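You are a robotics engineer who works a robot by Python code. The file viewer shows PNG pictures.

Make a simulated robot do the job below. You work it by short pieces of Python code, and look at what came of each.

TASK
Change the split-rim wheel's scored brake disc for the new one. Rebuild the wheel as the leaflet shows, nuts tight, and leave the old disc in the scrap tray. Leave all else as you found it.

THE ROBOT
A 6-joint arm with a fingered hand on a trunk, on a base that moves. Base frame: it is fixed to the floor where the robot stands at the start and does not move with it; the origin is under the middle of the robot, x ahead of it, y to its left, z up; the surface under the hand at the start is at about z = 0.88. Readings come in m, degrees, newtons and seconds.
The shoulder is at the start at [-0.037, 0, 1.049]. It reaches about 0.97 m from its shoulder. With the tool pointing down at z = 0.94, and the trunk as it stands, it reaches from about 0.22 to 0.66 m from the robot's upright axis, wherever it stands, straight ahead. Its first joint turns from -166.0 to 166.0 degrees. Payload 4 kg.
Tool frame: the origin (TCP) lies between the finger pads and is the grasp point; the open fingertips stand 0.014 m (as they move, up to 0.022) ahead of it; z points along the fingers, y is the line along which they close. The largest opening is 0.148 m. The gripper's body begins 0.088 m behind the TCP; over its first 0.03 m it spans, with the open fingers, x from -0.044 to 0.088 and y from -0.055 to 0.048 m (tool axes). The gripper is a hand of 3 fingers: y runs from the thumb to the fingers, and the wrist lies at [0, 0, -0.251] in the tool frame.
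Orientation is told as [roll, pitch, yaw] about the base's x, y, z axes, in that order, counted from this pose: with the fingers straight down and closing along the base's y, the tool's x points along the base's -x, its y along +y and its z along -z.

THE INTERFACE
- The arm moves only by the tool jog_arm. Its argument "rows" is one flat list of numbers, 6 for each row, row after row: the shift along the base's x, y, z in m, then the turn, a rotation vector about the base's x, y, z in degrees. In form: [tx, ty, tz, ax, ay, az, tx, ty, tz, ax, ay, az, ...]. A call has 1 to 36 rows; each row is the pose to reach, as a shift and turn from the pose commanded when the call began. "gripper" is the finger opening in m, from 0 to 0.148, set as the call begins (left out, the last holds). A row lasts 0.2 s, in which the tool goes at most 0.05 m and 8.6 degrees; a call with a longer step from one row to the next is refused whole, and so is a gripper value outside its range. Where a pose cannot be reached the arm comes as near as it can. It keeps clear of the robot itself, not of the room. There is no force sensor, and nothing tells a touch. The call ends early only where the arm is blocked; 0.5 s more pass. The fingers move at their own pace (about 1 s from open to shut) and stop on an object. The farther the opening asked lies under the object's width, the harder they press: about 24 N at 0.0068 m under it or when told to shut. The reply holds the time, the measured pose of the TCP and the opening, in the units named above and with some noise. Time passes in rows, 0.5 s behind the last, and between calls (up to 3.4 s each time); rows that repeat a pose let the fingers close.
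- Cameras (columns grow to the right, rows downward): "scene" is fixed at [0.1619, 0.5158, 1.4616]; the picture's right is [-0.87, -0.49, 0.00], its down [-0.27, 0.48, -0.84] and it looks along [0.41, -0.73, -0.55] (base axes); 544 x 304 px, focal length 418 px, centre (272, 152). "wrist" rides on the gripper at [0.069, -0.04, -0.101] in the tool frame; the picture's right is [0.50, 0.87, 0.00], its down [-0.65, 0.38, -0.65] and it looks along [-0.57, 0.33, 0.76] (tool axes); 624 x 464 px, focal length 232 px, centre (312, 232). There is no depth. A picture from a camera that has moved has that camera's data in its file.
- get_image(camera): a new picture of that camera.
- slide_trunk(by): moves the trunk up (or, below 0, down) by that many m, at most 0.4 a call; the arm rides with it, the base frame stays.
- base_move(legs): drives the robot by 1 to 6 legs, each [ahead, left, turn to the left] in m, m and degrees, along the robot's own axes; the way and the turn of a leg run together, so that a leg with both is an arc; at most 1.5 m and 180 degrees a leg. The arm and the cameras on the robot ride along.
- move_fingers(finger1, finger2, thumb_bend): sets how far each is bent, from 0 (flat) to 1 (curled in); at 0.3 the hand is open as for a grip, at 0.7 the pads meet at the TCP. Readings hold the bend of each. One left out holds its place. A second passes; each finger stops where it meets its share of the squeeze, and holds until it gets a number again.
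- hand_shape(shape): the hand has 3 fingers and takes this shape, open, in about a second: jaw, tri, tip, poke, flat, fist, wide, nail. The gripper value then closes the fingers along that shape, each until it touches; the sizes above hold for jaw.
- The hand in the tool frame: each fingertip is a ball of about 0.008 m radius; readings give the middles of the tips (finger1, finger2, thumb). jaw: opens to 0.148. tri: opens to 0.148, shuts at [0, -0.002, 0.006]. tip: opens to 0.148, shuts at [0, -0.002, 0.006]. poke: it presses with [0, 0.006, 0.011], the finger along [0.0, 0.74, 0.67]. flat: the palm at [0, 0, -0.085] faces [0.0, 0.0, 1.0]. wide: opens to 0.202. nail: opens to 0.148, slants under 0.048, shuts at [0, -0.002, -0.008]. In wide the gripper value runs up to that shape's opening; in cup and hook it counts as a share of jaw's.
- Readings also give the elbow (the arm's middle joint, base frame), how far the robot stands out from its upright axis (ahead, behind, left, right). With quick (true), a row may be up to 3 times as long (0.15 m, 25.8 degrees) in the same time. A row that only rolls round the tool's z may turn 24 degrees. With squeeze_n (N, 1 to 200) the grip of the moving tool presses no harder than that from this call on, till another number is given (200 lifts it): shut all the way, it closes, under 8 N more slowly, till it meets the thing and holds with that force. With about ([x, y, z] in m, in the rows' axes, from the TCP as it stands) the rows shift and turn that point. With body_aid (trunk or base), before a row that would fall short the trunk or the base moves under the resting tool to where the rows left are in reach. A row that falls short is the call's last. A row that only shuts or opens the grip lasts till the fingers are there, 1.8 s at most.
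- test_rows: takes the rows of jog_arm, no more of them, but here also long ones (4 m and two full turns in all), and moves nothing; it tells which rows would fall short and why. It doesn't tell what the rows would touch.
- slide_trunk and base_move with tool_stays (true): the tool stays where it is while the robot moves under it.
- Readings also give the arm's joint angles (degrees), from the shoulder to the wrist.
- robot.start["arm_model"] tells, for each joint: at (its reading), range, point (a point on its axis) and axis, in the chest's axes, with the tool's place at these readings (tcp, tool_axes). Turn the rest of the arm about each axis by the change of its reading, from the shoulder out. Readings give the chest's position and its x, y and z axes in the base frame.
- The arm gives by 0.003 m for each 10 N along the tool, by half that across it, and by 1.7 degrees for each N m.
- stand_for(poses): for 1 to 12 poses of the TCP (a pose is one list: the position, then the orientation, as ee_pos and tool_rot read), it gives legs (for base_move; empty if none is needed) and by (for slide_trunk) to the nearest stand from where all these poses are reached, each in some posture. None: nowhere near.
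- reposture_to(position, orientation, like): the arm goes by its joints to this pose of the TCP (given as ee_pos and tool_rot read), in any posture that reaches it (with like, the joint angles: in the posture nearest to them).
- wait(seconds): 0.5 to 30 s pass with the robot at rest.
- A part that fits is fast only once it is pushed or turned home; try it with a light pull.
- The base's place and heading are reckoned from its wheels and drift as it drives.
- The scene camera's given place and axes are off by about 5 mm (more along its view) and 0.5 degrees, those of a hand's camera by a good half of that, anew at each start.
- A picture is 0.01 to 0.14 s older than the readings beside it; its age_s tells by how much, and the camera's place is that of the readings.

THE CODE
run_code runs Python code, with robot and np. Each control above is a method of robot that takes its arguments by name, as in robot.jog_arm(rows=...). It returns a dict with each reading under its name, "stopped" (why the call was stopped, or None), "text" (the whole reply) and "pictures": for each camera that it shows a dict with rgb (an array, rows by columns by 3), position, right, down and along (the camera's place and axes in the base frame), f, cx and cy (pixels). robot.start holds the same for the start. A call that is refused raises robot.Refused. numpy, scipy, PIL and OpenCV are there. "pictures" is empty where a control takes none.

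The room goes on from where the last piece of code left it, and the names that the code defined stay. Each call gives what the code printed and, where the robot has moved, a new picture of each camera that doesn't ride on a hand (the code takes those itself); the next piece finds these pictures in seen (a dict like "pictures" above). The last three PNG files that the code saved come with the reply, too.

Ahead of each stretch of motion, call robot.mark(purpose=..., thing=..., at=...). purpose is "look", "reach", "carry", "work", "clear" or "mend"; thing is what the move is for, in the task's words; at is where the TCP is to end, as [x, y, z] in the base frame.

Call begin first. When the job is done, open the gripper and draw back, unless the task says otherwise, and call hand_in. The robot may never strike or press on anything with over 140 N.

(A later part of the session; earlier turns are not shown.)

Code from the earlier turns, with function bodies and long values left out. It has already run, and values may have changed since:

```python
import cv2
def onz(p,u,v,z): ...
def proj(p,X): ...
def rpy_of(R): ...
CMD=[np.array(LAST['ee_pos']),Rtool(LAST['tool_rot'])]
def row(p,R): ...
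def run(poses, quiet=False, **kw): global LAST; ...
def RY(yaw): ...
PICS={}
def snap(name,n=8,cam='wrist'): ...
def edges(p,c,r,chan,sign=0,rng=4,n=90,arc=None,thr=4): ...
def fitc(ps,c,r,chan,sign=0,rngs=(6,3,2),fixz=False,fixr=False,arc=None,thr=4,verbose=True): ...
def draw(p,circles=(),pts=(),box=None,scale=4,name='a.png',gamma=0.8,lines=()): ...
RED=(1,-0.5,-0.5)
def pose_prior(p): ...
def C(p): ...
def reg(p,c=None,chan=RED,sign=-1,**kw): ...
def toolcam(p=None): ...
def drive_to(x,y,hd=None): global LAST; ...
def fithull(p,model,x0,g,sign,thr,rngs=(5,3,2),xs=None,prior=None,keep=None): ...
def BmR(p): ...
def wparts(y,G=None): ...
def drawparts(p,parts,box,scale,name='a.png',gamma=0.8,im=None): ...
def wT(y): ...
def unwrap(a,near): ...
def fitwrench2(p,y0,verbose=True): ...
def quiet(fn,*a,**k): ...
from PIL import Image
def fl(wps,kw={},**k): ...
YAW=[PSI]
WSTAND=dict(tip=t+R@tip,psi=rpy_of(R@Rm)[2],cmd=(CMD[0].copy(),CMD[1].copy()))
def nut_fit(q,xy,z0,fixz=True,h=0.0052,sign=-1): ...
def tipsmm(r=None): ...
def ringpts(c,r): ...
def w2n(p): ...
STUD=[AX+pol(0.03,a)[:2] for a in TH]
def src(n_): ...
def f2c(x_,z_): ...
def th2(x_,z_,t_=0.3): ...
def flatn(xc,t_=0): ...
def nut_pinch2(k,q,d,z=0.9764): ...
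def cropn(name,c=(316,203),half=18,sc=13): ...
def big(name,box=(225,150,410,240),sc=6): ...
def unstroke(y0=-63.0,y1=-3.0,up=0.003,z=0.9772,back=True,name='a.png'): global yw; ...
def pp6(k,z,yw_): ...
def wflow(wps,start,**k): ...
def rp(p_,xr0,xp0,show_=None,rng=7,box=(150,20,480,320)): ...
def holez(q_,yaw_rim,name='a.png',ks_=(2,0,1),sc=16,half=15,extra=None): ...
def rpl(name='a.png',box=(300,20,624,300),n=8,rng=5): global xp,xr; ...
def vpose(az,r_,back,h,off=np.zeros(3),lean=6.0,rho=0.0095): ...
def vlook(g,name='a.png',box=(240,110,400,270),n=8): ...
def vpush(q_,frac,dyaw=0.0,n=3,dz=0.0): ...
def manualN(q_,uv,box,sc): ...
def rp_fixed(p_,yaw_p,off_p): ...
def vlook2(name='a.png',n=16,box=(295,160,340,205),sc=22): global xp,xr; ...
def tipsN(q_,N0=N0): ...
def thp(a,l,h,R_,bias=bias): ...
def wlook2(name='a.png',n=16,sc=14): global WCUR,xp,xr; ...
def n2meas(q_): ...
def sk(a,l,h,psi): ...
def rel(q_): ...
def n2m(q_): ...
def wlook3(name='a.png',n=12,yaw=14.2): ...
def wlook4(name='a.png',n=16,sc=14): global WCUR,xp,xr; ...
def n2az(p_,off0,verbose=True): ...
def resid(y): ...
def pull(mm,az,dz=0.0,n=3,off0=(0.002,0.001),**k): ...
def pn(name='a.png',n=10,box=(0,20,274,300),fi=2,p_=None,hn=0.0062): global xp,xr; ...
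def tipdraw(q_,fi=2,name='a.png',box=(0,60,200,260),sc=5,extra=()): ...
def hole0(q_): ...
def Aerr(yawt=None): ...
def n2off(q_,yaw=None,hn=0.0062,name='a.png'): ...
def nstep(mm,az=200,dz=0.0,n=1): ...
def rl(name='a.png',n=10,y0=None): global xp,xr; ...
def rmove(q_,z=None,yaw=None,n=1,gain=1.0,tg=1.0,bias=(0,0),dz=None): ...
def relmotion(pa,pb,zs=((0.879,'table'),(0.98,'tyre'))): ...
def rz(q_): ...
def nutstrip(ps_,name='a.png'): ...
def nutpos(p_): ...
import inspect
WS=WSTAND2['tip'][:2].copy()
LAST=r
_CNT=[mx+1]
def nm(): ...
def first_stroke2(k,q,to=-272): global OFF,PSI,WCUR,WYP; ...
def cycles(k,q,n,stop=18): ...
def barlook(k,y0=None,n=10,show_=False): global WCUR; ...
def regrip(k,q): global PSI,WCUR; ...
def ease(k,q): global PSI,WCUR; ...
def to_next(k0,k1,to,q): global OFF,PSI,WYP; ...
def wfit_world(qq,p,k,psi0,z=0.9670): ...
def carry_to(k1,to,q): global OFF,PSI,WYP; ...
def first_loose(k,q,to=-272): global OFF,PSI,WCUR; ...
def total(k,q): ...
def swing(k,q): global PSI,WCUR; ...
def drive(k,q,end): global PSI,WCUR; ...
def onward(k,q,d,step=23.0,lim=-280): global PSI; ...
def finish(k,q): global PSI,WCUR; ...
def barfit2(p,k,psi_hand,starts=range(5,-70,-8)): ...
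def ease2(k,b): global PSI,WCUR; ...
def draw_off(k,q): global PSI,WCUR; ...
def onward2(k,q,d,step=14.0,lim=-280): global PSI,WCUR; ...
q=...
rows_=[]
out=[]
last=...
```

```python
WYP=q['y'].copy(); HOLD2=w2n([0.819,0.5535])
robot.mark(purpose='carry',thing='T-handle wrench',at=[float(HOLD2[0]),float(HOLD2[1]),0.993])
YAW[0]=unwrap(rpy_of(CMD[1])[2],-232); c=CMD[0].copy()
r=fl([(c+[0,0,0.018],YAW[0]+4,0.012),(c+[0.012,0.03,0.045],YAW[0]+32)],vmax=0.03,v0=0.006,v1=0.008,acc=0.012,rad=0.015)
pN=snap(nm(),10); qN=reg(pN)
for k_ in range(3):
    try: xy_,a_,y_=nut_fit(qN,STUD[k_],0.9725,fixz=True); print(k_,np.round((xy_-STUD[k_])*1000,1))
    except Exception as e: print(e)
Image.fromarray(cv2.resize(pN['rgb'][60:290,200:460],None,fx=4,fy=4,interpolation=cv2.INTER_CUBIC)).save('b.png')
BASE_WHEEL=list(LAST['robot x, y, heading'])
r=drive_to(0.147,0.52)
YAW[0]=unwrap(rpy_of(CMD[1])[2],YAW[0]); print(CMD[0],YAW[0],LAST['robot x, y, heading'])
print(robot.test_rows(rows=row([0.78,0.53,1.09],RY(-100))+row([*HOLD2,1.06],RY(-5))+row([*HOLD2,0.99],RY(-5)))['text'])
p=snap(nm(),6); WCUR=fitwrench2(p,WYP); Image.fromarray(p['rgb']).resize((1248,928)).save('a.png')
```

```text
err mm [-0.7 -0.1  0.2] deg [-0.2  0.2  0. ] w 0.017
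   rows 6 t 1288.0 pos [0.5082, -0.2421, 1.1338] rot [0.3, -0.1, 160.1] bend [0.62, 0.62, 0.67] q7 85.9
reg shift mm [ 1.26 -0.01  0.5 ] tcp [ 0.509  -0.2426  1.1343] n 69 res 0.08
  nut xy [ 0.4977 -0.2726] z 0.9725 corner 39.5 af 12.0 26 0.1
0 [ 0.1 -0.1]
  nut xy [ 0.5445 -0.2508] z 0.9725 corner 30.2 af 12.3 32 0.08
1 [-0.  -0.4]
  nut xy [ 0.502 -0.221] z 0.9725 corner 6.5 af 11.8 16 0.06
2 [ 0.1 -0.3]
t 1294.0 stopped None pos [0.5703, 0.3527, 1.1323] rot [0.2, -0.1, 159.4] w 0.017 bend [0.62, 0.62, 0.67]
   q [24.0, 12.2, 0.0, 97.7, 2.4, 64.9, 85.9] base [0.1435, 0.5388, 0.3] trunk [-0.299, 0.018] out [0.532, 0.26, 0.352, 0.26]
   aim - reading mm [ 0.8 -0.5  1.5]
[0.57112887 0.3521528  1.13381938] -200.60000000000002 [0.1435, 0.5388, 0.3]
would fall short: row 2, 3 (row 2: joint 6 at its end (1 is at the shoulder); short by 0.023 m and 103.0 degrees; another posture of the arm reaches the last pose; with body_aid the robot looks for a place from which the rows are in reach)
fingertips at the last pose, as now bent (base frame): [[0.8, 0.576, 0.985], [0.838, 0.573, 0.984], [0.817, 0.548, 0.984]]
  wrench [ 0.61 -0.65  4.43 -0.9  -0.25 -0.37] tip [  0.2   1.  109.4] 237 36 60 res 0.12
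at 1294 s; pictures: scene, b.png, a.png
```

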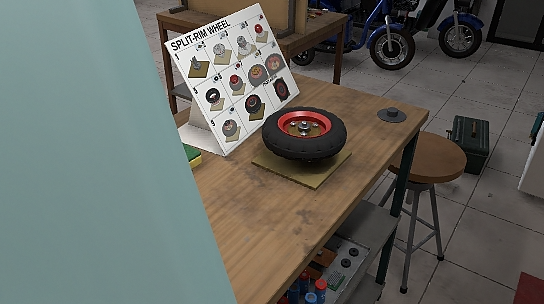

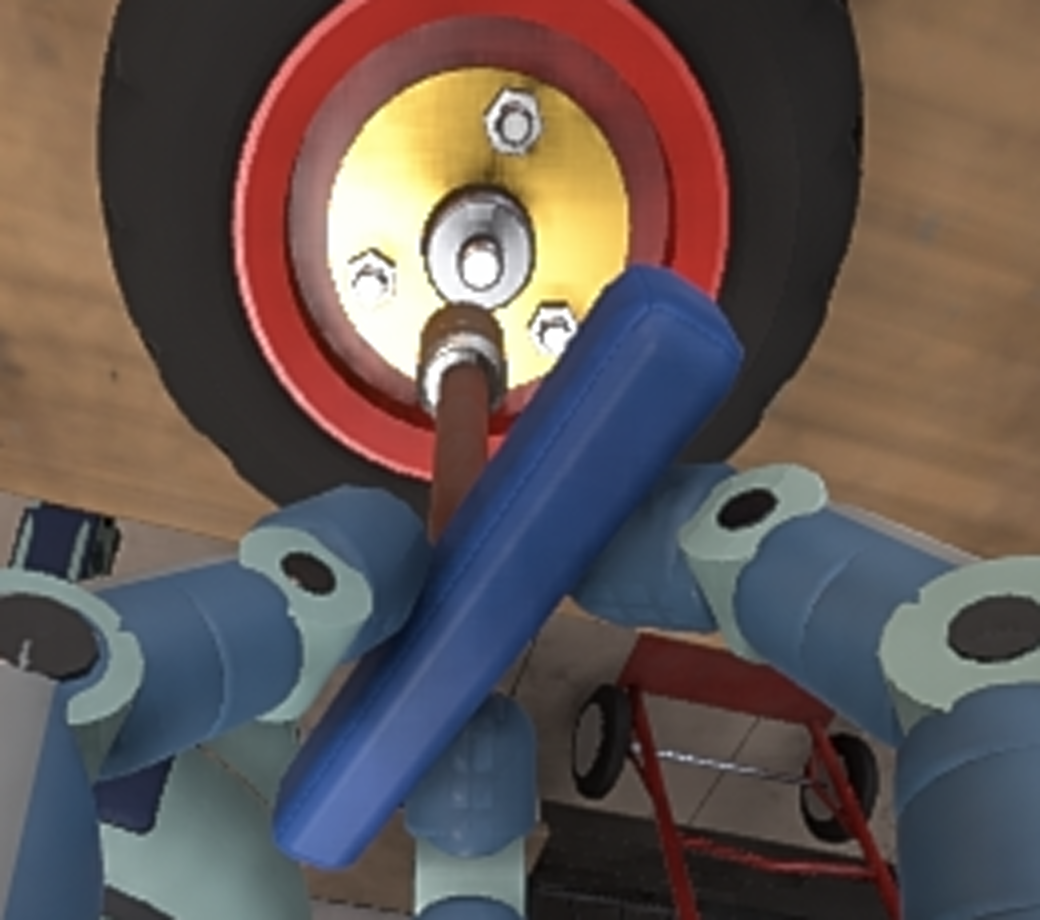

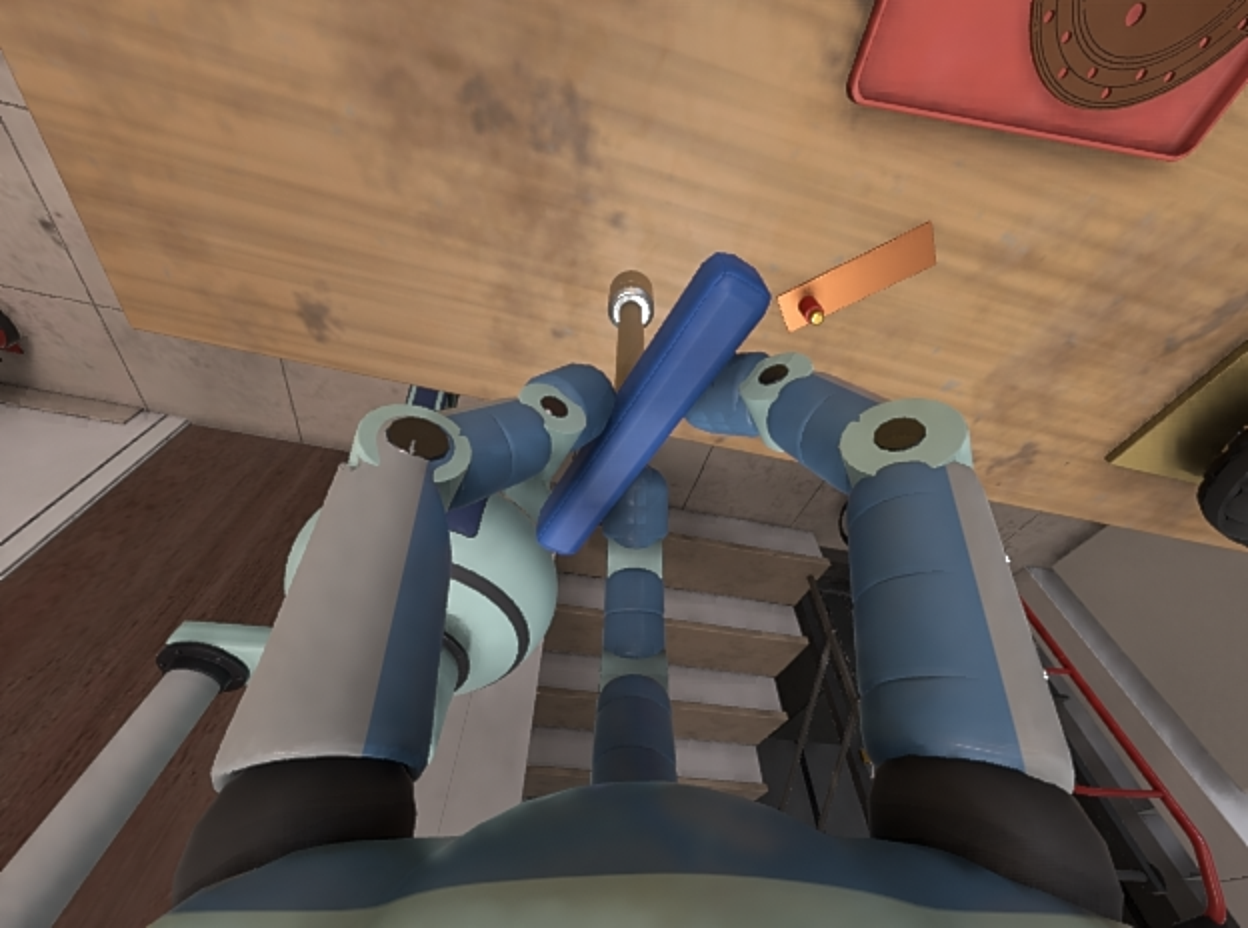

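```python
WYP=WCUR.copy(); OFF=np.zeros(3); tip,Rm=wT(WYP); T0=CMD[0]+CMD[1]@tip; PSI=unwrap(rpy_of(CMD[1]@Rm)[2],YAW[0])
ps=wflow([([HOLD2[0]-0.03,HOLD2[1]-0.02,0.985],-22),([*HOLD2,0.952],-5.5,0.015)],[*T0,PSI],vmax=0.045,wmax=15,v0=0.008,v1=0.006,acc=0.012,rad=0.02)
tr=robot.test_rows(rows=[float(x) for x in sum([row(*x) for x in ps],[])])['text']; print(len(ps),tr[:300])
if 'would fall short' not in tr:
    r=run(ps,quiet=True,quick=True); PSI=-5.5; YAW[0]=PSI
    p=snap(nm(),10); q=C(p); q['tcp'],q['R']=pose_prior(p); WCUR=fitwrench2(p,WYP); tip,Rm=wT(WCUR); print('tip',q['tcp']+q['R']@tip,'lean',np.degrees((q['R']@Rm)[:2,2]))
    Image.fromarray(p['rgb']).resize((1248,928)).save('b.png')
    drawparts(toolcam(p),wparts(WCUR),(260,80,370,200),9);
```

```text
17 would fall short: row 14, 15, 16, 17 (row 14: joint 6 at its end (1 is at the shoulder); short by 0.007 m and 119.0 degrees; another posture of the arm reaches the last pose; with body_aid the robot looks for a place from which the rows are in reach)
fingertips at the last pose, as now bent (base fr
at 1294 s; pictures: scene
```

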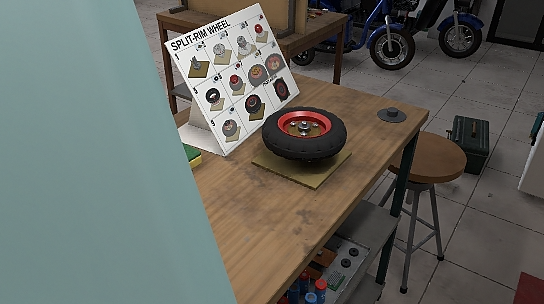

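```python
def rows_unwrapped(ps):
    out=[]; prev=np.zeros(3)
    for x in ps:
        r_=np.array(row(*x)); v=r_[3:]; n_=np.linalg.norm(v)
        if n_>1e-6:
            v=min([v,v-360*v/n_,v+360*v/n_],key=lambda u:np.linalg.norm(u-prev))
        prev=v; out+=list(r_[:3])+list(v)
    return [float(x) for x in out]
tr=robot.test_rows(rows=rows_unwrapped(ps))['text']; print(len(ps),tr[:300])
if 'would fall short' not in tr:
    r=run(ps,quiet=True,quick=True); PSI=-5.5; YAW[0]=PSI
    p=snap(nm(),10); q=C(p); q['tcp'],q['R']=pose_prior(p); WCUR=fitwrench2(p,WYP); tip,Rm=wT(WCUR); print('tip',q['tcp']+q['R']@tip,'lean',np.degrees((q['R']@Rm)[:2,2]))
    Image.fromarray(p['rgb']).resize((1248,928)).save('b.png')
    drawparts(toolcam(p),wparts(WCUR),(260,80,370,200),9);
```

```text
17 every row is in reach
fingertips at the last pose, as now bent (base frame): [[0.801, 0.577, 1.056], [0.839, 0.573, 1.055], [0.817, 0.548, 1.056]]
   err mm [-0.9  0.2 -0.3] deg [ 0.2 -0.1 -0.1] w 0.0172
  wrench [ 0.41 -0.4   5.03 -0.99 -0.09 -0.59] tip [  0.3   1.4 110. ] 238 37 60 res 0.16
tip [0.81775505 0.56299068 0.95080639] lean [-0.08856506  0.3762022 ]
at 1298 s; pictures: scene, b.png, a.png
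```

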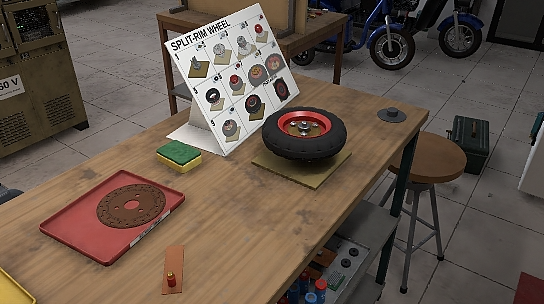

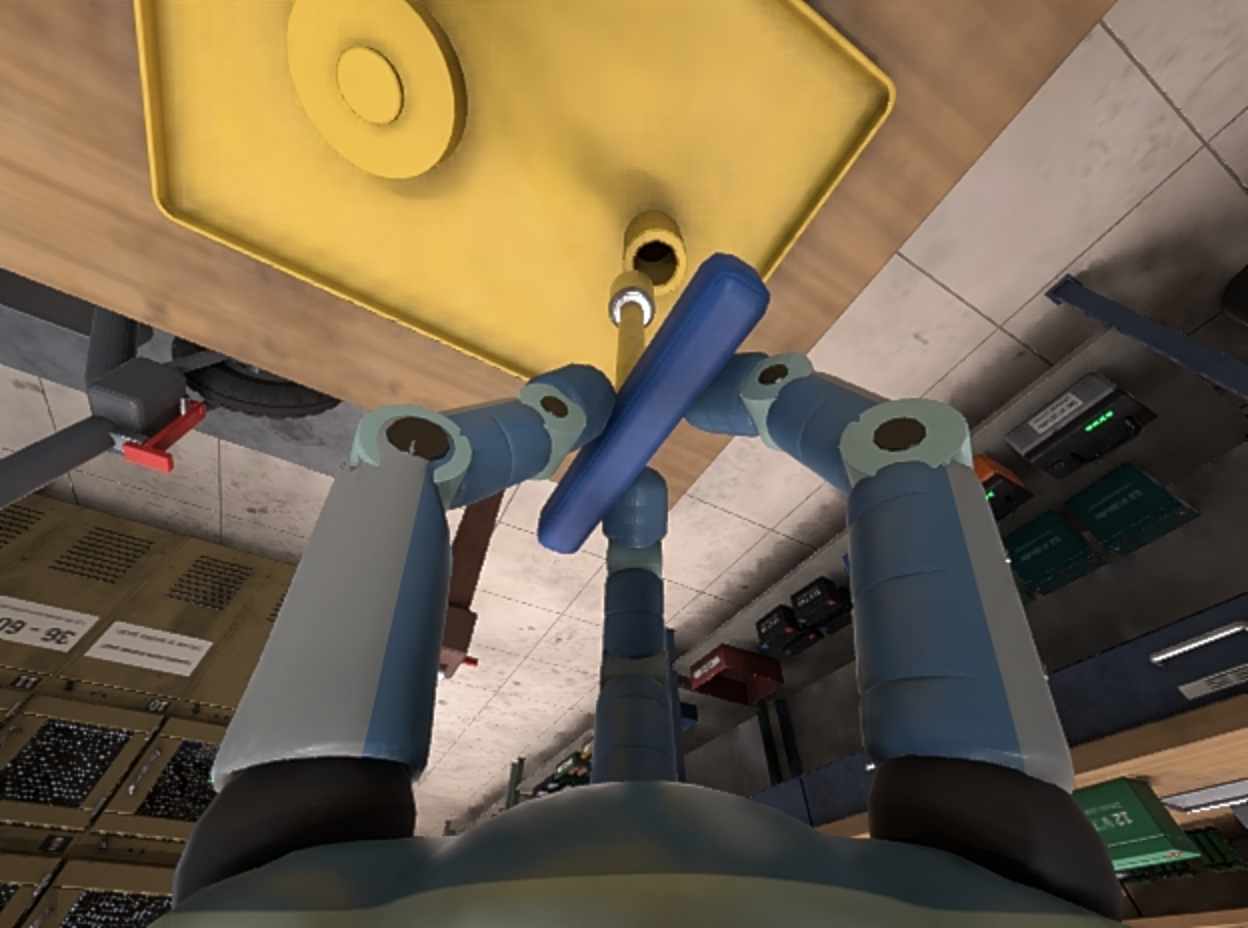

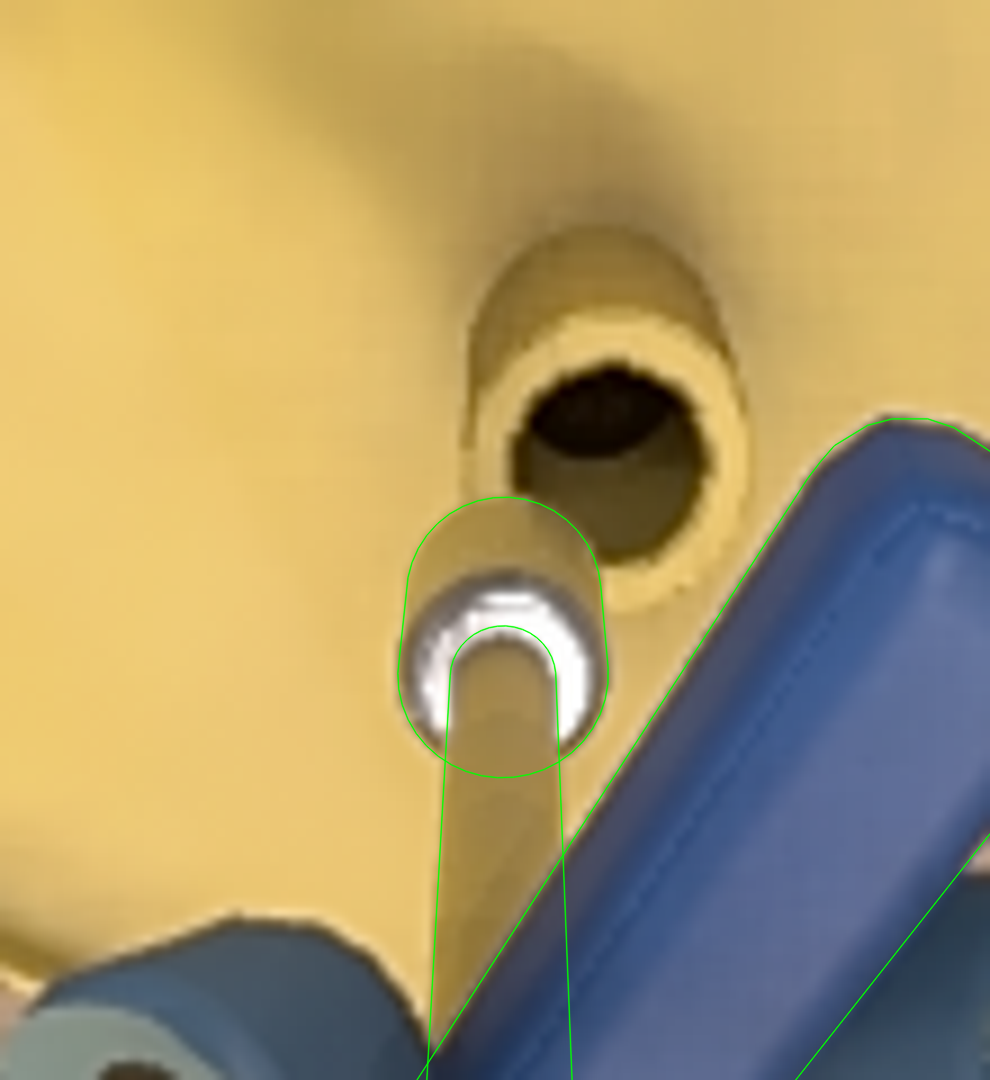

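```python
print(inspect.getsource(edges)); print(RED)
def bore(qq,uv,z=0.925,r0=0.0112):
    c0=onz(qq,*uv,z); g=lambda f:f[...,0]
    x,E=fitc([qq],c0,r0,CHR,1,rngs=(4,2.5,1.5),fixz=True,thr=20); return x,E
CHR=np.array([1.0,0,0])
try:
    x1,E1=bore(q,(260+610/9,80+462/9))
    q30=C(PICS['w30']); x0,E0=bore(q30,(220+473/5,90+235/5))
    for z_ in (0.92,0.925,0.93):
        xa,_=quiet(bore,q30,(220+473/5,90+235/5),z_); xb,_=quiet(bore,q,(260+610/9,80+462/9),z_); print(z_,np.round(xa,4),np.round(xb,4))
    im=draw(q,box=(290,95,360,170),scale=14,name=None)
    for u in (proj(q,np.array(ringpts(x1[:3],x1[3])))-[290,95])*14: cv2.circle(im,tuple(np.round(u).astype(int)),2,(0,255,0),-1)
    for u in (proj(q,np.array(ringpts(np.r_[x1[:2],0.884],x1[3])))-[290,95])*14: cv2.circle(im,tuple(np.round(u).astype(int)),2,(255,0,0),-1)
    Image.fromarray(im).save('a.png')
except Exception as e:
    import traceback; traceback.print_exc()
```

```text
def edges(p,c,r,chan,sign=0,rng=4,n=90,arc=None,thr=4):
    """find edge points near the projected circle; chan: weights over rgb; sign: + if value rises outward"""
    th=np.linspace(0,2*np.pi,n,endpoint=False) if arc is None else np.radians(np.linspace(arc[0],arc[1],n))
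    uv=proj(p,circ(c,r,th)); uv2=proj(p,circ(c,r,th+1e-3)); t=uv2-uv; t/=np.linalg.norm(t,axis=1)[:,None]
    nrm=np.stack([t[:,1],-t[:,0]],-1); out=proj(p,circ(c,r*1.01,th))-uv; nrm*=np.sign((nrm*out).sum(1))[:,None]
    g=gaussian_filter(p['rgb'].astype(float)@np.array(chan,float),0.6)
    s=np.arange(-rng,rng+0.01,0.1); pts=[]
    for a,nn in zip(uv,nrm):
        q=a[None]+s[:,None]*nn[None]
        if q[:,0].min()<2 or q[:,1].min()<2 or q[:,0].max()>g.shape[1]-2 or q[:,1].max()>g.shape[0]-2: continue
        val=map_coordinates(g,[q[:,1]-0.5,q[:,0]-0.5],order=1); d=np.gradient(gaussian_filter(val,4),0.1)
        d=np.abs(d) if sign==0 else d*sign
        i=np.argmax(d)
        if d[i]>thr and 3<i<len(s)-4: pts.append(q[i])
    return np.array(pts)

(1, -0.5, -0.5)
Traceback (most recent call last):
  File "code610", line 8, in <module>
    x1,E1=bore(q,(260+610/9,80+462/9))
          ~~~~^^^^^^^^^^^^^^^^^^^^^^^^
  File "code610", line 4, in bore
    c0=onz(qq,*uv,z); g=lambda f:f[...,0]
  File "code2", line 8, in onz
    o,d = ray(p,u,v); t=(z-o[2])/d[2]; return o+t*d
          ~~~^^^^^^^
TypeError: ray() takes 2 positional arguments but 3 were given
at 1298 s; pictures: none, as the robot has not moved
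```

```python
def backz(qq,u,v,z):
    d=np.array(qq['along'])+np.array(qq['right'])*(u-qq['cx'])/qq['f']+np.array(qq['down'])*(v-qq['cy'])/qq['f']; o=np.array(qq['position']); return o+d*(z-o[2])/d[2]
def bore(qq,uv,z=0.925,r0=0.0112):
    return fitc([qq],backz(qq,*uv,z),r0,CHR,1,rngs=(4,2.5,1.5),fixz=True,thr=20)
x1,E1=bore(q,(260+610/9,80+462/9))
q30=C(PICS['w30']); x0,E0=bore(q30,(220+473/5,90+235/5))
for z_ in (0.92,0.925,0.93):
    xa,_=quiet(bore,q30,(220+473/5,90+235/5),z_); xb,_=quiet(bore,q,(260+610/9,80+462/9),z_); print(z_,np.round(xa,4),np.round(xb,4))
im=draw(q,box=(290,95,360,170),scale=14,name=None)
for u in (proj(q,np.array(ringpts(x1[:3],x1[3])))-[290,95])*14: cv2.circle(im,tuple(np.round(u).astype(int)),2,(0,255,0),-1)
for u in (proj(q,np.array(ringpts(np.r_[x1[:2],0.884],x1[3])))-[290,95])*14: cv2.circle(im,tuple(np.round(u).astype(int)),2,(255,0,0),-1)
Image.fromarray(im).save('a.png')
for k_ in ('w26','w27','w28'):
    p_=PICS[k_]; t_,R_=pose_prior(p_); y_=quiet(fitwrench2,p_,np.array([0,0,(t_[2]-0.988)*1000,0,0,0.])); tp,Rm_=wT(y_); print(k_,np.round(t_+R_@tp,4),np.round(np.degrees((R_@Rm_)[:2,2]),1),rpy_of(R_@Rm_)[2])
```

```text
circle [0.809  0.5716 0.925  0.0107] n [74] med res px 0.18
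circle [0.8179 0.5538 0.925  0.0108] n [60] med res px 0.18
0.92 [0.8195 0.5545 0.92   0.0111] [0.8103 0.5724 0.92   0.0109]
0.925 [0.8179 0.5538 0.925  0.0108] [0.809  0.5716 0.925  0.0107]
0.93 [0.8164 0.553  0.93   0.0106] [0.8077 0.5707 0.93   0.0104]
w26 [0.8223 0.5562 0.8809] [1.6 0.5] -5.934051190426
w27 [0.8234 0.556  0.882 ] [1.9 0.5] -6.233586188540584
w28 [0.8189 0.5549 0.8828] [ 0.2 -0.5] -5.646037109403747
at 1298 s; pictures: a.png
```

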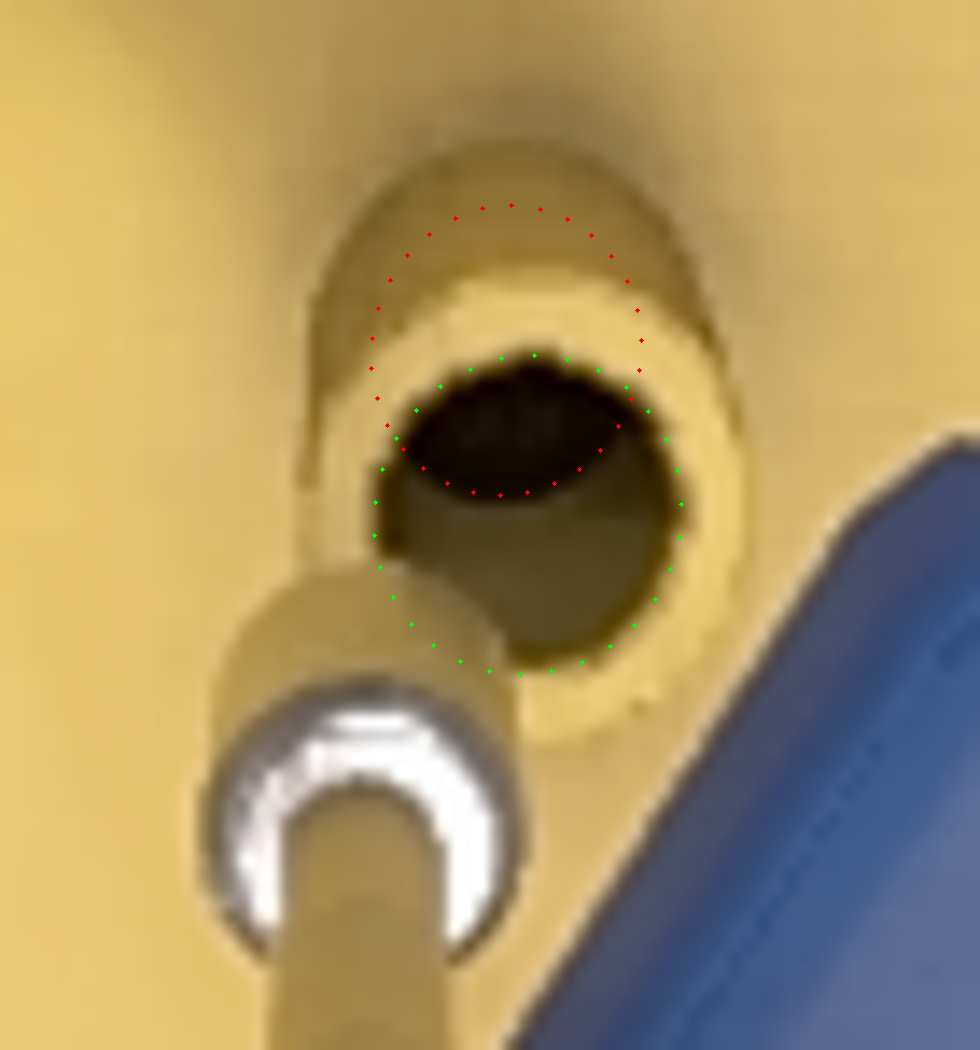

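```python
HB=np.array([0.8095,0.5719]); qA=q; EA=E1
WYP=WCUR.copy(); OFF=np.r_[(CMD[0]-q['tcp'])[:2]*0.5,0]; T0=q['tcp']+q['R']@wT(WYP)[0]
ps=wflow([([*HB,0.941],PSI,0.008),([*HB,0.9305],PSI,0.006)],[*T0,PSI],v0=0.004,v1=0.003,acc=0.006,rad=0.004)
r=run(ps,quiet=True)
def holdlook(name='a.png'):
    global WCUR
    p=snap(nm(),10); q=C(p); q['tcp'],q['R']=pose_prior(p); WCUR=fitwrench2(p,WYP); tip,Rm=wT(WCUR); q['tip']=q['tcp']+q['R']@tip; q['Rw']=q['R']@Rm; q['y']=WCUR.copy()
    print('tip',np.round(q['tip'],4),'lean',np.round(np.degrees(q['Rw'][:2,2]),1),'cmd-prior',np.round((CMD[0]-q['tcp'])*1000,1))
    box=(280,105,355,180); im=draw(q,box=box,scale=13,name=None)
    for r_,z_,col in ((0.0108,0.923,(255,0,0)),(0.0158,0.923,(255,0,0)),(0.0158,0.883,(0,0,255))):
        for u in (proj(q,np.array(ringpts(np.r_[HB,z_],r_)))-box[:2])*13: cv2.circle(im,tuple(np.round(u).astype(int)),2,col,-1)
    drawparts(q,[q['tcp']+P@q['R'].T for P in wparts(WCUR)],box,13,im=im,name=name); return q
q=holdlook()
```

```text
err mm [ 0.5  1.7 -0.3] deg [-0.2 -0.2 -0. ] w 0.0172
  wrench [ 0.42 -0.38  5.12 -0.89  0.09 -0.63] tip [  0.6   1.2 110.1] 238 37 60 res 0.15
tip [0.8101 0.5724 0.9299] lean [-0.  -0.2] cmd-prior [-0.5 -1.3  0.5]
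at 1299 s; pictures: scene, a.png
```

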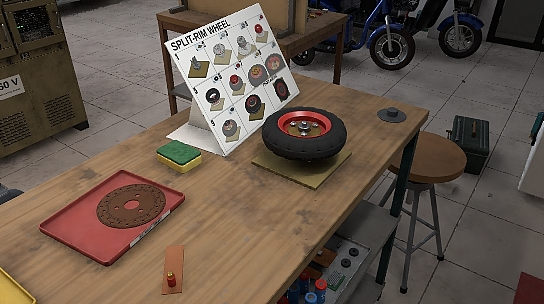

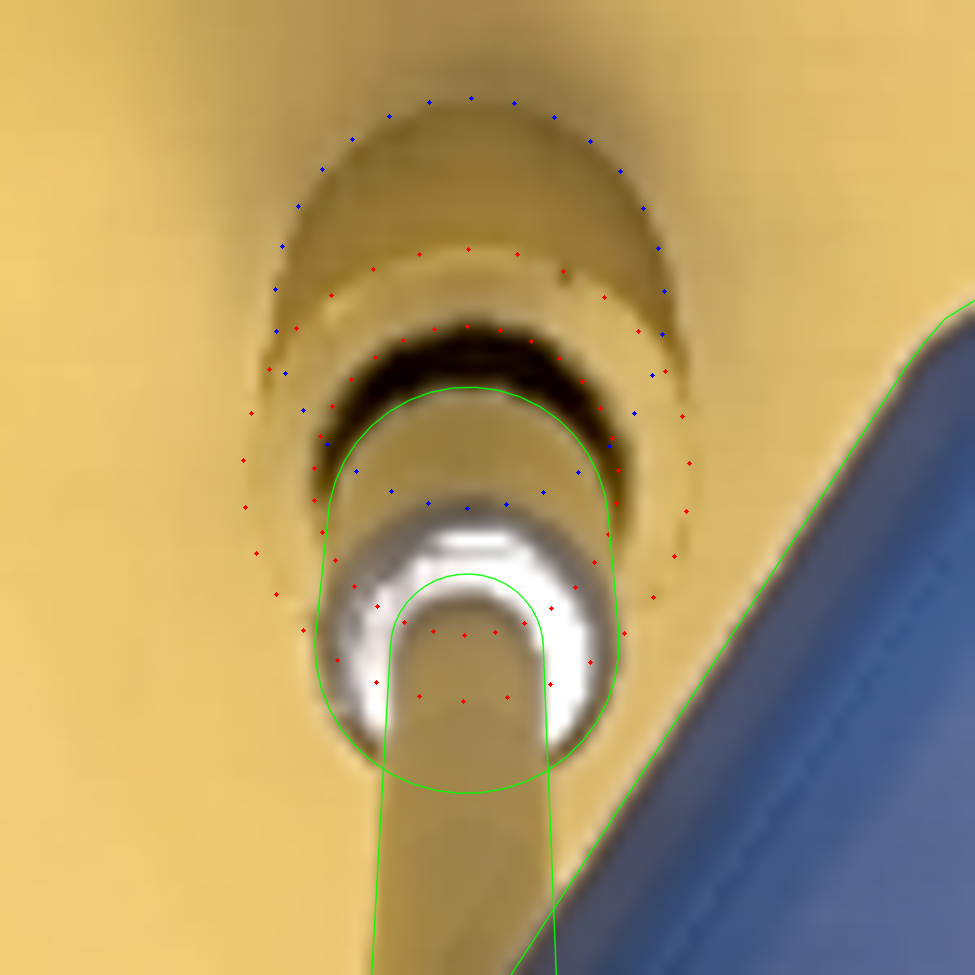

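```python
c=CMD[0].copy(); R=CMD[1].copy(); d=np.array([-0.0010,-0.0002,0])
r=run([(c+d-[0,0,0.002],R),(c+d-[0,0,0.006],R),(c+d-[0,0,0.010],R),(c+d-[0,0,0.013],R)],quiet=True)
q=holdlook()
if q['tip'][2]<0.9195 and np.abs(np.degrees(q['Rw'][:2,2])).max()<1.5:
    c=CMD[0].copy(); dz=q['tip'][2]-0.8838
    r=run([(c-[0,0,dz*f_],R) for f_ in (0.2,0.48,0.74,0.91,1.0)],quiet=True)
    p=snap(nm(),8); y_=WCUR.copy()
    xb,e,res=fithull(toolcam(p),lambda y:wparts(y)[0],y_[:6],BmR(p),-1,5,rngs=(6,3,2),prior=lambda y:[(y[3]-y_[3])/1.0]); t,Rr=pose_prior(p)
    print('bar in tool',np.round(xb,1),'bar z',(t+Rr@xb[:3]*1e-3)[2],'cmd-prior',np.round((CMD[0]-t)*1000,1))
    drawparts(toolcam(p),wparts(xb),(200,60,440,310),4,name='b.png')
```

```text
err mm [-0.6 -0.9  2.9] deg [-0.2 -0.3 -0. ] w 0.0207
  wrench [ 0.05 -0.22  3.51 -1.09 -0.22 -0.19] tip [ -0.3   1.8 108.5] 243 36 59 res 0.13
tip [0.8099 0.5707 0.9224] lean [ 0.4 -0. ] cmd-prior [-0.   0.8 -3.4]
at 1300 s; pictures: scene, a.png
```

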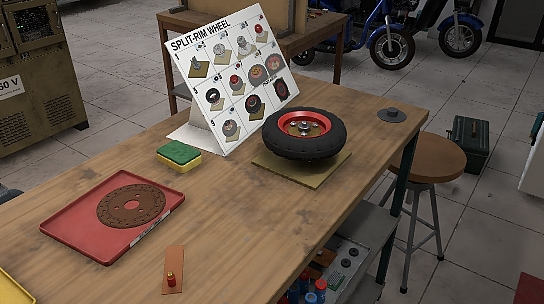

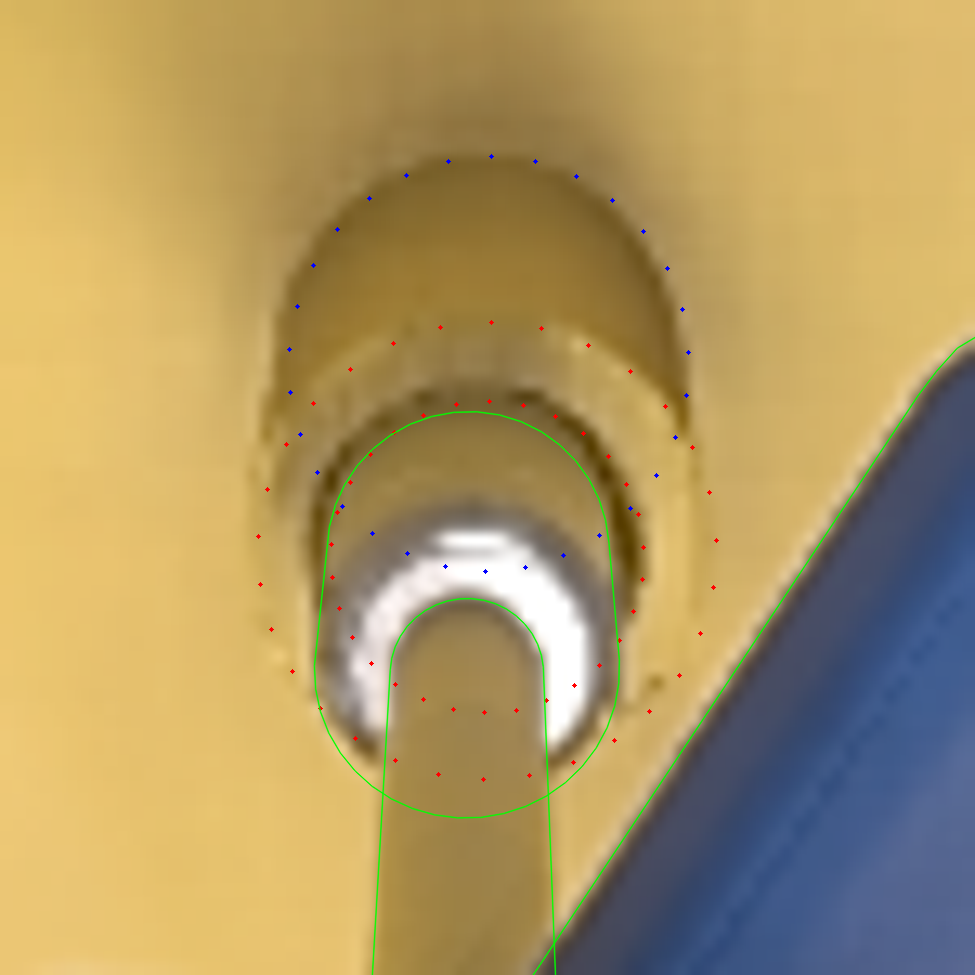

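```python
p=snap(nm(),24); ims=[]
for pp in (PICS['w%d'%(_CNT[0]-2)],p):
    a=cv2.resize(pp['rgb'][115:175,292:342],None,fx=14,fy=14,interpolation=cv2.INTER_LANCZOS4); ims.append(a)
Image.fromarray(np.hstack(ims)).save('a.png')
np.set_printoptions(linewidth=220)
print('row 146',p['rgb'][146,298:335,0]); print('row 143',p['rgb'][143,298:335,0]); print('col 316',p['rgb'][126:150,316,0])
print(LAST['ee_pos'],CMD[0],tipsmm())
```

```text
row 146 [212 196 190 185 181 137  92 138 140 131 117 110 106 105 108 152 235 254 254 253 238 167 120  94  98 105 139 157 159  89  73 142 220 219 219 195 184]
row 143 [214 192 174 151 158 154  99 107 131 132 139 137 135 131 128 120 118 112 107 119 128 126 134 140 144 151 140 141 120  73 131 188 208 208 216 186 187]
col 316 [138 140 141 134 132 133 131 131 109  98 100 113 124 129 132 133 131 107  90 119 254 202 253 255]
[0.8085, 0.5709, 1.0304] [0.80914856 0.57178385 1.02752349] [[22.1, 14.0, 6.0], [-20.7, 13.5, 5.5], [-0.7, -13.9, 7.4]]
at 1300 s; pictures: a.png
```

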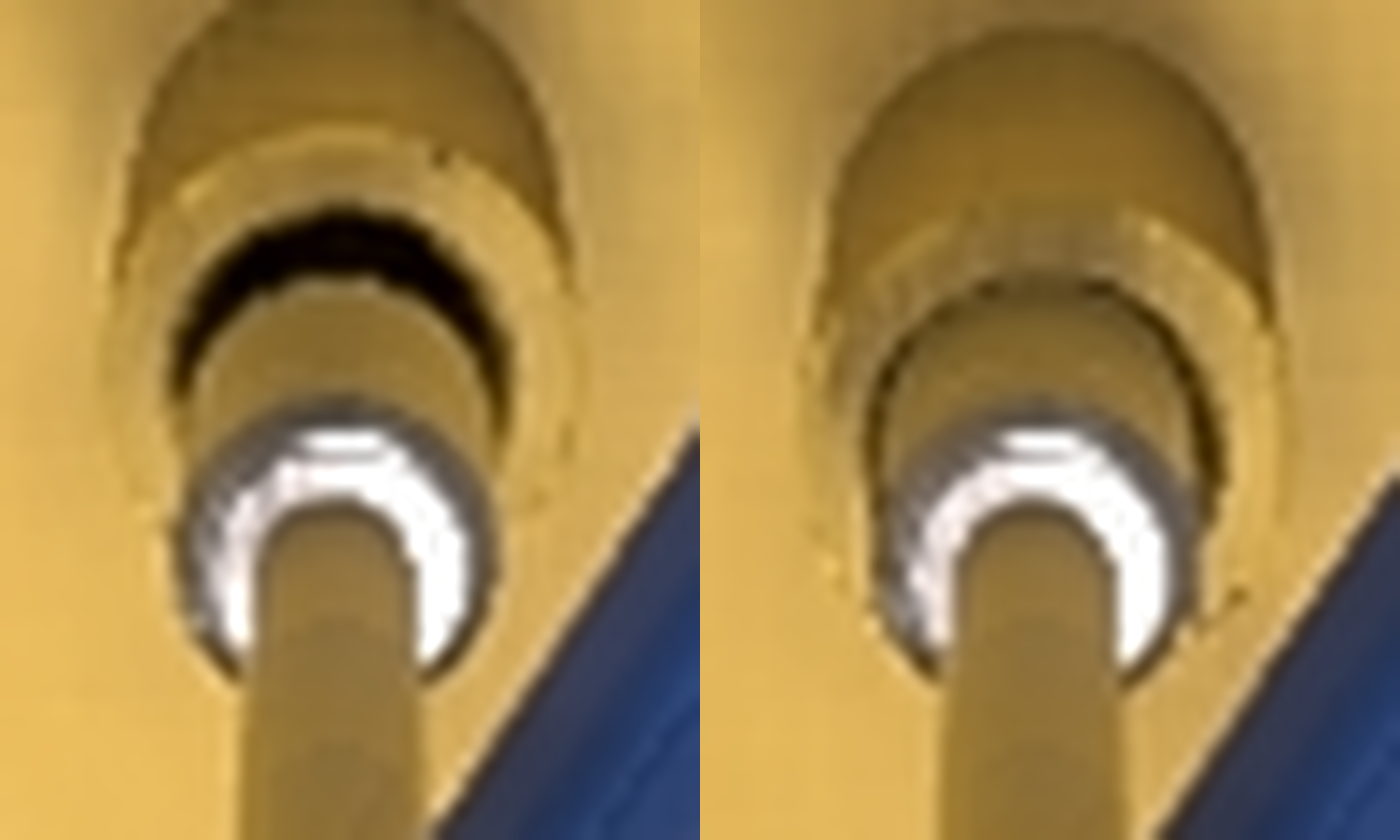

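```python
c=CMD[0].copy(); R=CMD[1].copy(); rt=np.array(q['right'],float); rt[2]=0; rt/=np.linalg.norm(rt); up=np.array([-rt[1],rt[0],0.0]); up*=np.sign(up@(np.array(q['position'])-q['tcp'])); print(rt,up)
c1=c+0.0006*rt+0.0002*up
ps=[(c+[0,0,0.003],R),(c1+[0,0,0.0045],R),(c1+[0,0,0.0030],R)]+[(c1+0.0009*(np.cos(a_)*rt+np.sin(a_)*up)+[0,0,0.0022],R) for a_ in np.radians([0,60,120,180,240,300,360])]+[(c1+[0,0,0.001],R)]
r=run(ps,quiet=True); q=holdlook(); print(tipsmm())
```

```text
[-0.40718423  0.91334605  0.        ] [-0.91334605 -0.40718423  0.        ]
   err mm [-0.3  0.8 -0.4] deg [-0.2 -0.2 -0. ] w 0.0165
  wrench [-0.19 -0.5   2.09 -1.37 -0.36 -1.09] tip [ -0.8   2.  107.1] 244 32 56 res 0.13
tip [0.8095 0.5723 0.9218] lean [0.5 0.2] cmd-prior [ 0.3 -0.2 -0.4]
[[16.4, 13.3, 4.6], [-18.4, 14.0, 4.5], [0.5, -14.4, 5.3]]
at 1303 s; pictures: scene, a.png
```

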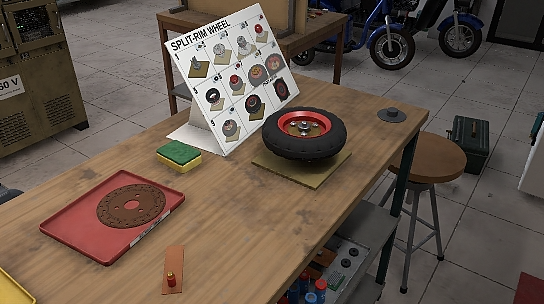

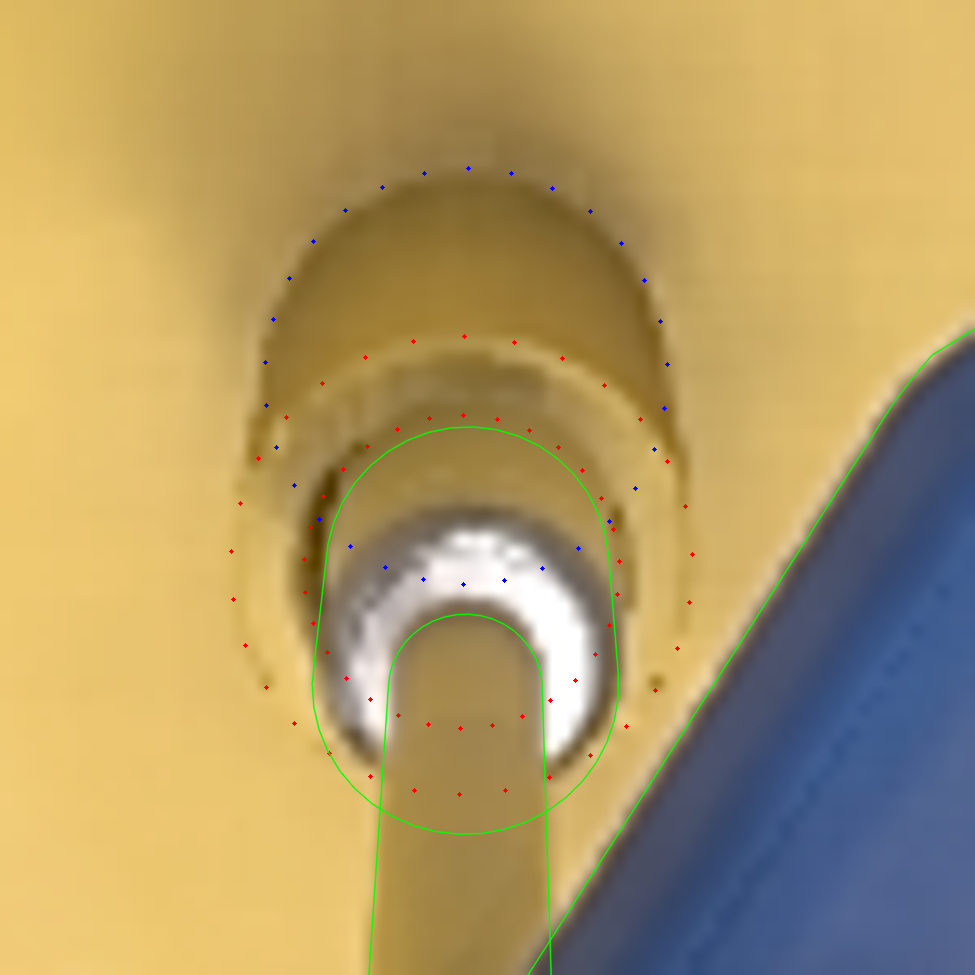

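```python
def collar(qq,z,uv=(316.0,154.5)):
    x,E=fitc([qq],backz(qq,*uv,z),0.00975,(-1,0,1),-1,rngs=(3,2,1.5),fixz=True,fixr=True,thr=8,verbose=False)
    return x,E[0]
def hbase(qq):
    a0=np.degrees(np.arctan2(*(np.array(qq['position'])[:2]-HB)[::-1]))
    x,E=fitc([qq],np.r_[HB,0.883],0.0158,(1,1,0),1,rngs=(2.5,1.5),fixz=True,fixr=True,thr=2,arc=(a0-75,a0+75),verbose=False); return x,E[0]
res_=[]; ims=[]
for i in range(_CNT[0]-4,_CNT[0]+1):
    p_=PICS['w%d'%i]; qq=C(p_); t_,R_=pose_prior(p_); y_=quiet(fitwrench2,p_,WYP); barw=t_+R_@y_[:3]*1e-3
    zc=barw[2]-0.0860; x,E=collar(qq,zc); xb,Eb=hbase(qq) if i>_CNT[0]-4 else (np.r_[HB,0.883,0.0158],[])
    tipxy=barw[:2]+(x[:2]-barw[:2])*105/86
    e=tipxy-xb[:2]
    print(i,'bar',np.round(barw,4),'collar',np.round(x[:2],4),len(E),'holder',np.round(xb[:2],4),len(Eb),'tip-holder (rt,up) mm',np.round([e@rt[:2]*1e3,e@up[:2]*1e3],2),'tip z %.4f'%(barw[2]-0.105))
    if i in (_CNT[0]-3,_CNT[0]-1,_CNT[0]):
        b=(294,110); im=cv2.resize(p_['rgb'][110:172,294:340],None,fx=11,fy=11,interpolation=cv2.INTER_LANCZOS4)
        for P,col in ((ringpts(x[:3],x[3]),(0,255,0)),(ringpts(xb[:3],xb[3]),(0,0,255)),(ringpts(np.r_[xb[:2],0.923],0.0108),(255,0,0)),(ringpts(np.r_[tipxy,barw[2]-0.105],0.00975),(0,255,255))):
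            for u in (proj(qq,np.array(P))-b)*11: cv2.circle(im,tuple(np.round(u).astype(int)),2,col,-1)
        ims.append(im)
Image.fromarray(np.hstack(ims)).save('a.png')
```

```text
698 bar [0.8179 0.5623 1.0558] collar [0.8181 0.5631] 75 holder [0.8095 0.5719] 0 tip-holder (rt,up) mm [-11.41  -4.43] tip z 0.9508
699 bar [0.8102 0.5729 1.0349] collar [0.8108 0.5729] 75 holder [0.8095 0.5723] 90 tip-holder (rt,up) mm [-0.08 -1.55] tip z 0.9299
700 bar [0.8091 0.5707 1.0274] collar [0.8092 0.5705] 74 holder [0.8096 0.571 ] 90 tip-holder (rt,up) mm [-0.3   0.52] tip z 0.9224
701 bar [0.8091 0.5707 1.0275] collar [0.8092 0.5705] 75 holder [0.8096 0.571 ] 90 tip-holder (rt,up) mm [-0.31  0.51] tip z 0.9225
702 bar [0.8086 0.5719 1.0268] collar [0.8079 0.5719] 75 holder [0.8097 0.572 ] 90 tip-holder (rt,up) mm [0.67 1.8 ] tip z 0.9218
at 1303 s; pictures: a.png
```

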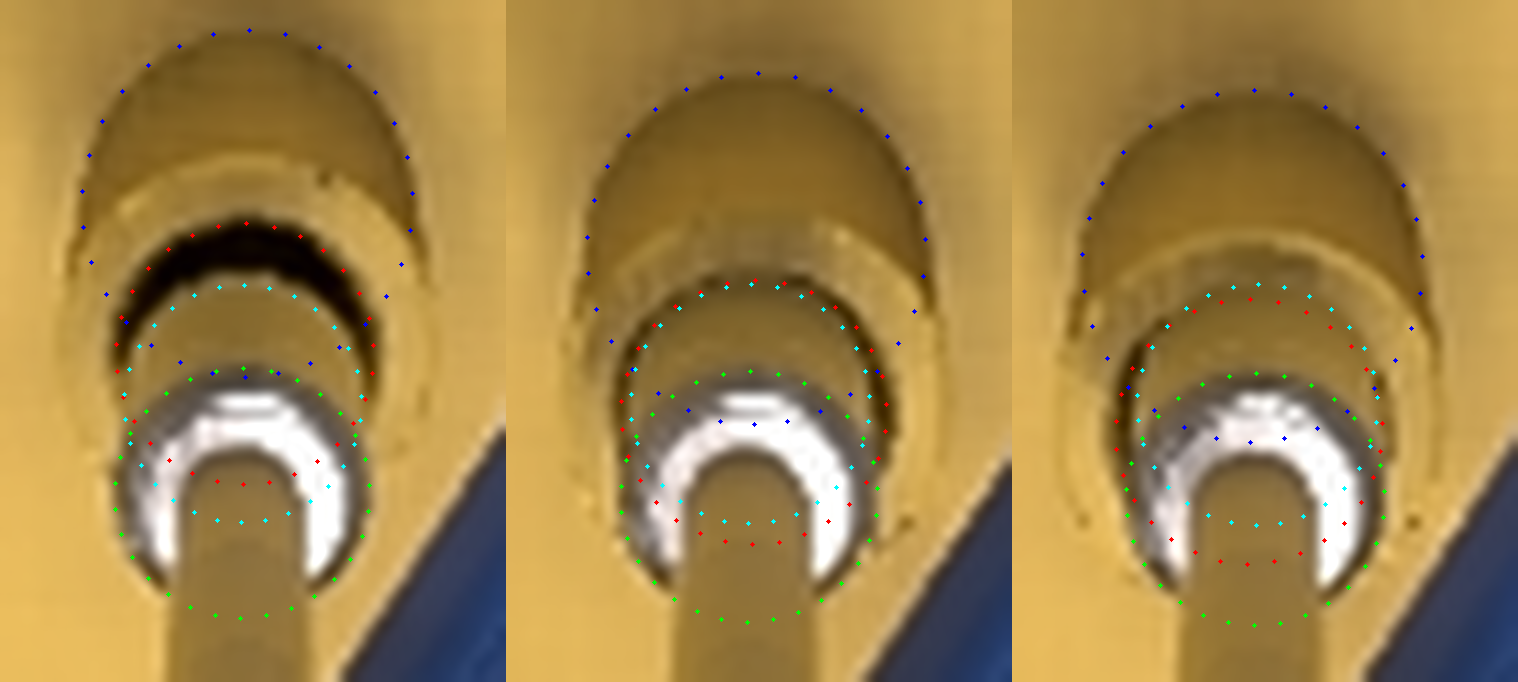

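```python
def holdlook2():
    global WCUR
    p_=snap(nm(),10); qq=C(p_); t_,R_=pose_prior(p_); y_=quiet(fitwrench2,p_,WCUR); WCUR=y_; barw=t_+R_@y_[:3]*1e-3
    uv=proj(qq,np.r_[HB,barw[2]-0.086][None])[0]
    x,E=collar(qq,barw[2]-0.0860,uv); xb,Eb=hbase(qq); tipxy=barw[:2]+(x[:2]-barw[:2])*105/86; e=tipxy-xb[:2]
    print('bar',np.round(y_[:3],1),np.round(barw,4),'tip-holder (rt,up) mm',np.round([e@rt[:2]*1e3,e@up[:2]*1e3],2),'bar-holder xy',np.round((barw[:2]-xb[:2])*1e3,1),'tip z %.4f'%(barw[2]-0.105),'cmd-prior',np.round((CMD[0]-t_)*1000,1))
    Image.fromarray(cv2.resize(p_['rgb'][105:185,286:350],None,fx=11,fy=11,interpolation=cv2.INTER_LANCZOS4)).save('a.png')
    qq['tcp'],qq['R'],qq['bar'],qq['hb'],qq['y']=t_,R_,barw,xb[:2],y_; return qq
c=CMD[0].copy(); R=CMD[1].copy(); d=-0.0006*rt-0.0031*up
r=run([(c+d*f_-[0,0,z_],R) for f_,z_ in ((0.2,0.0003),(0.4,0.0008),(0.6,0.0013),(0.8,0.0018),(1.0,0.0023))],quiet=True)
q=holdlook2()
```

```text
err mm [-0.6  1.4  0.7] deg [-0.2 -0.3  0.1] w 0.0261
bar [-2.   1.2  0.1] [0.8134 0.5748 1.0269] tip-holder (rt,up) mm [1.2  2.01] bar-holder xy [4.5 2.6] tip z 0.9219 cmd-prior [ 0.5 -0.8 -0.8]
at 1304 s; pictures: scene, a.png
```

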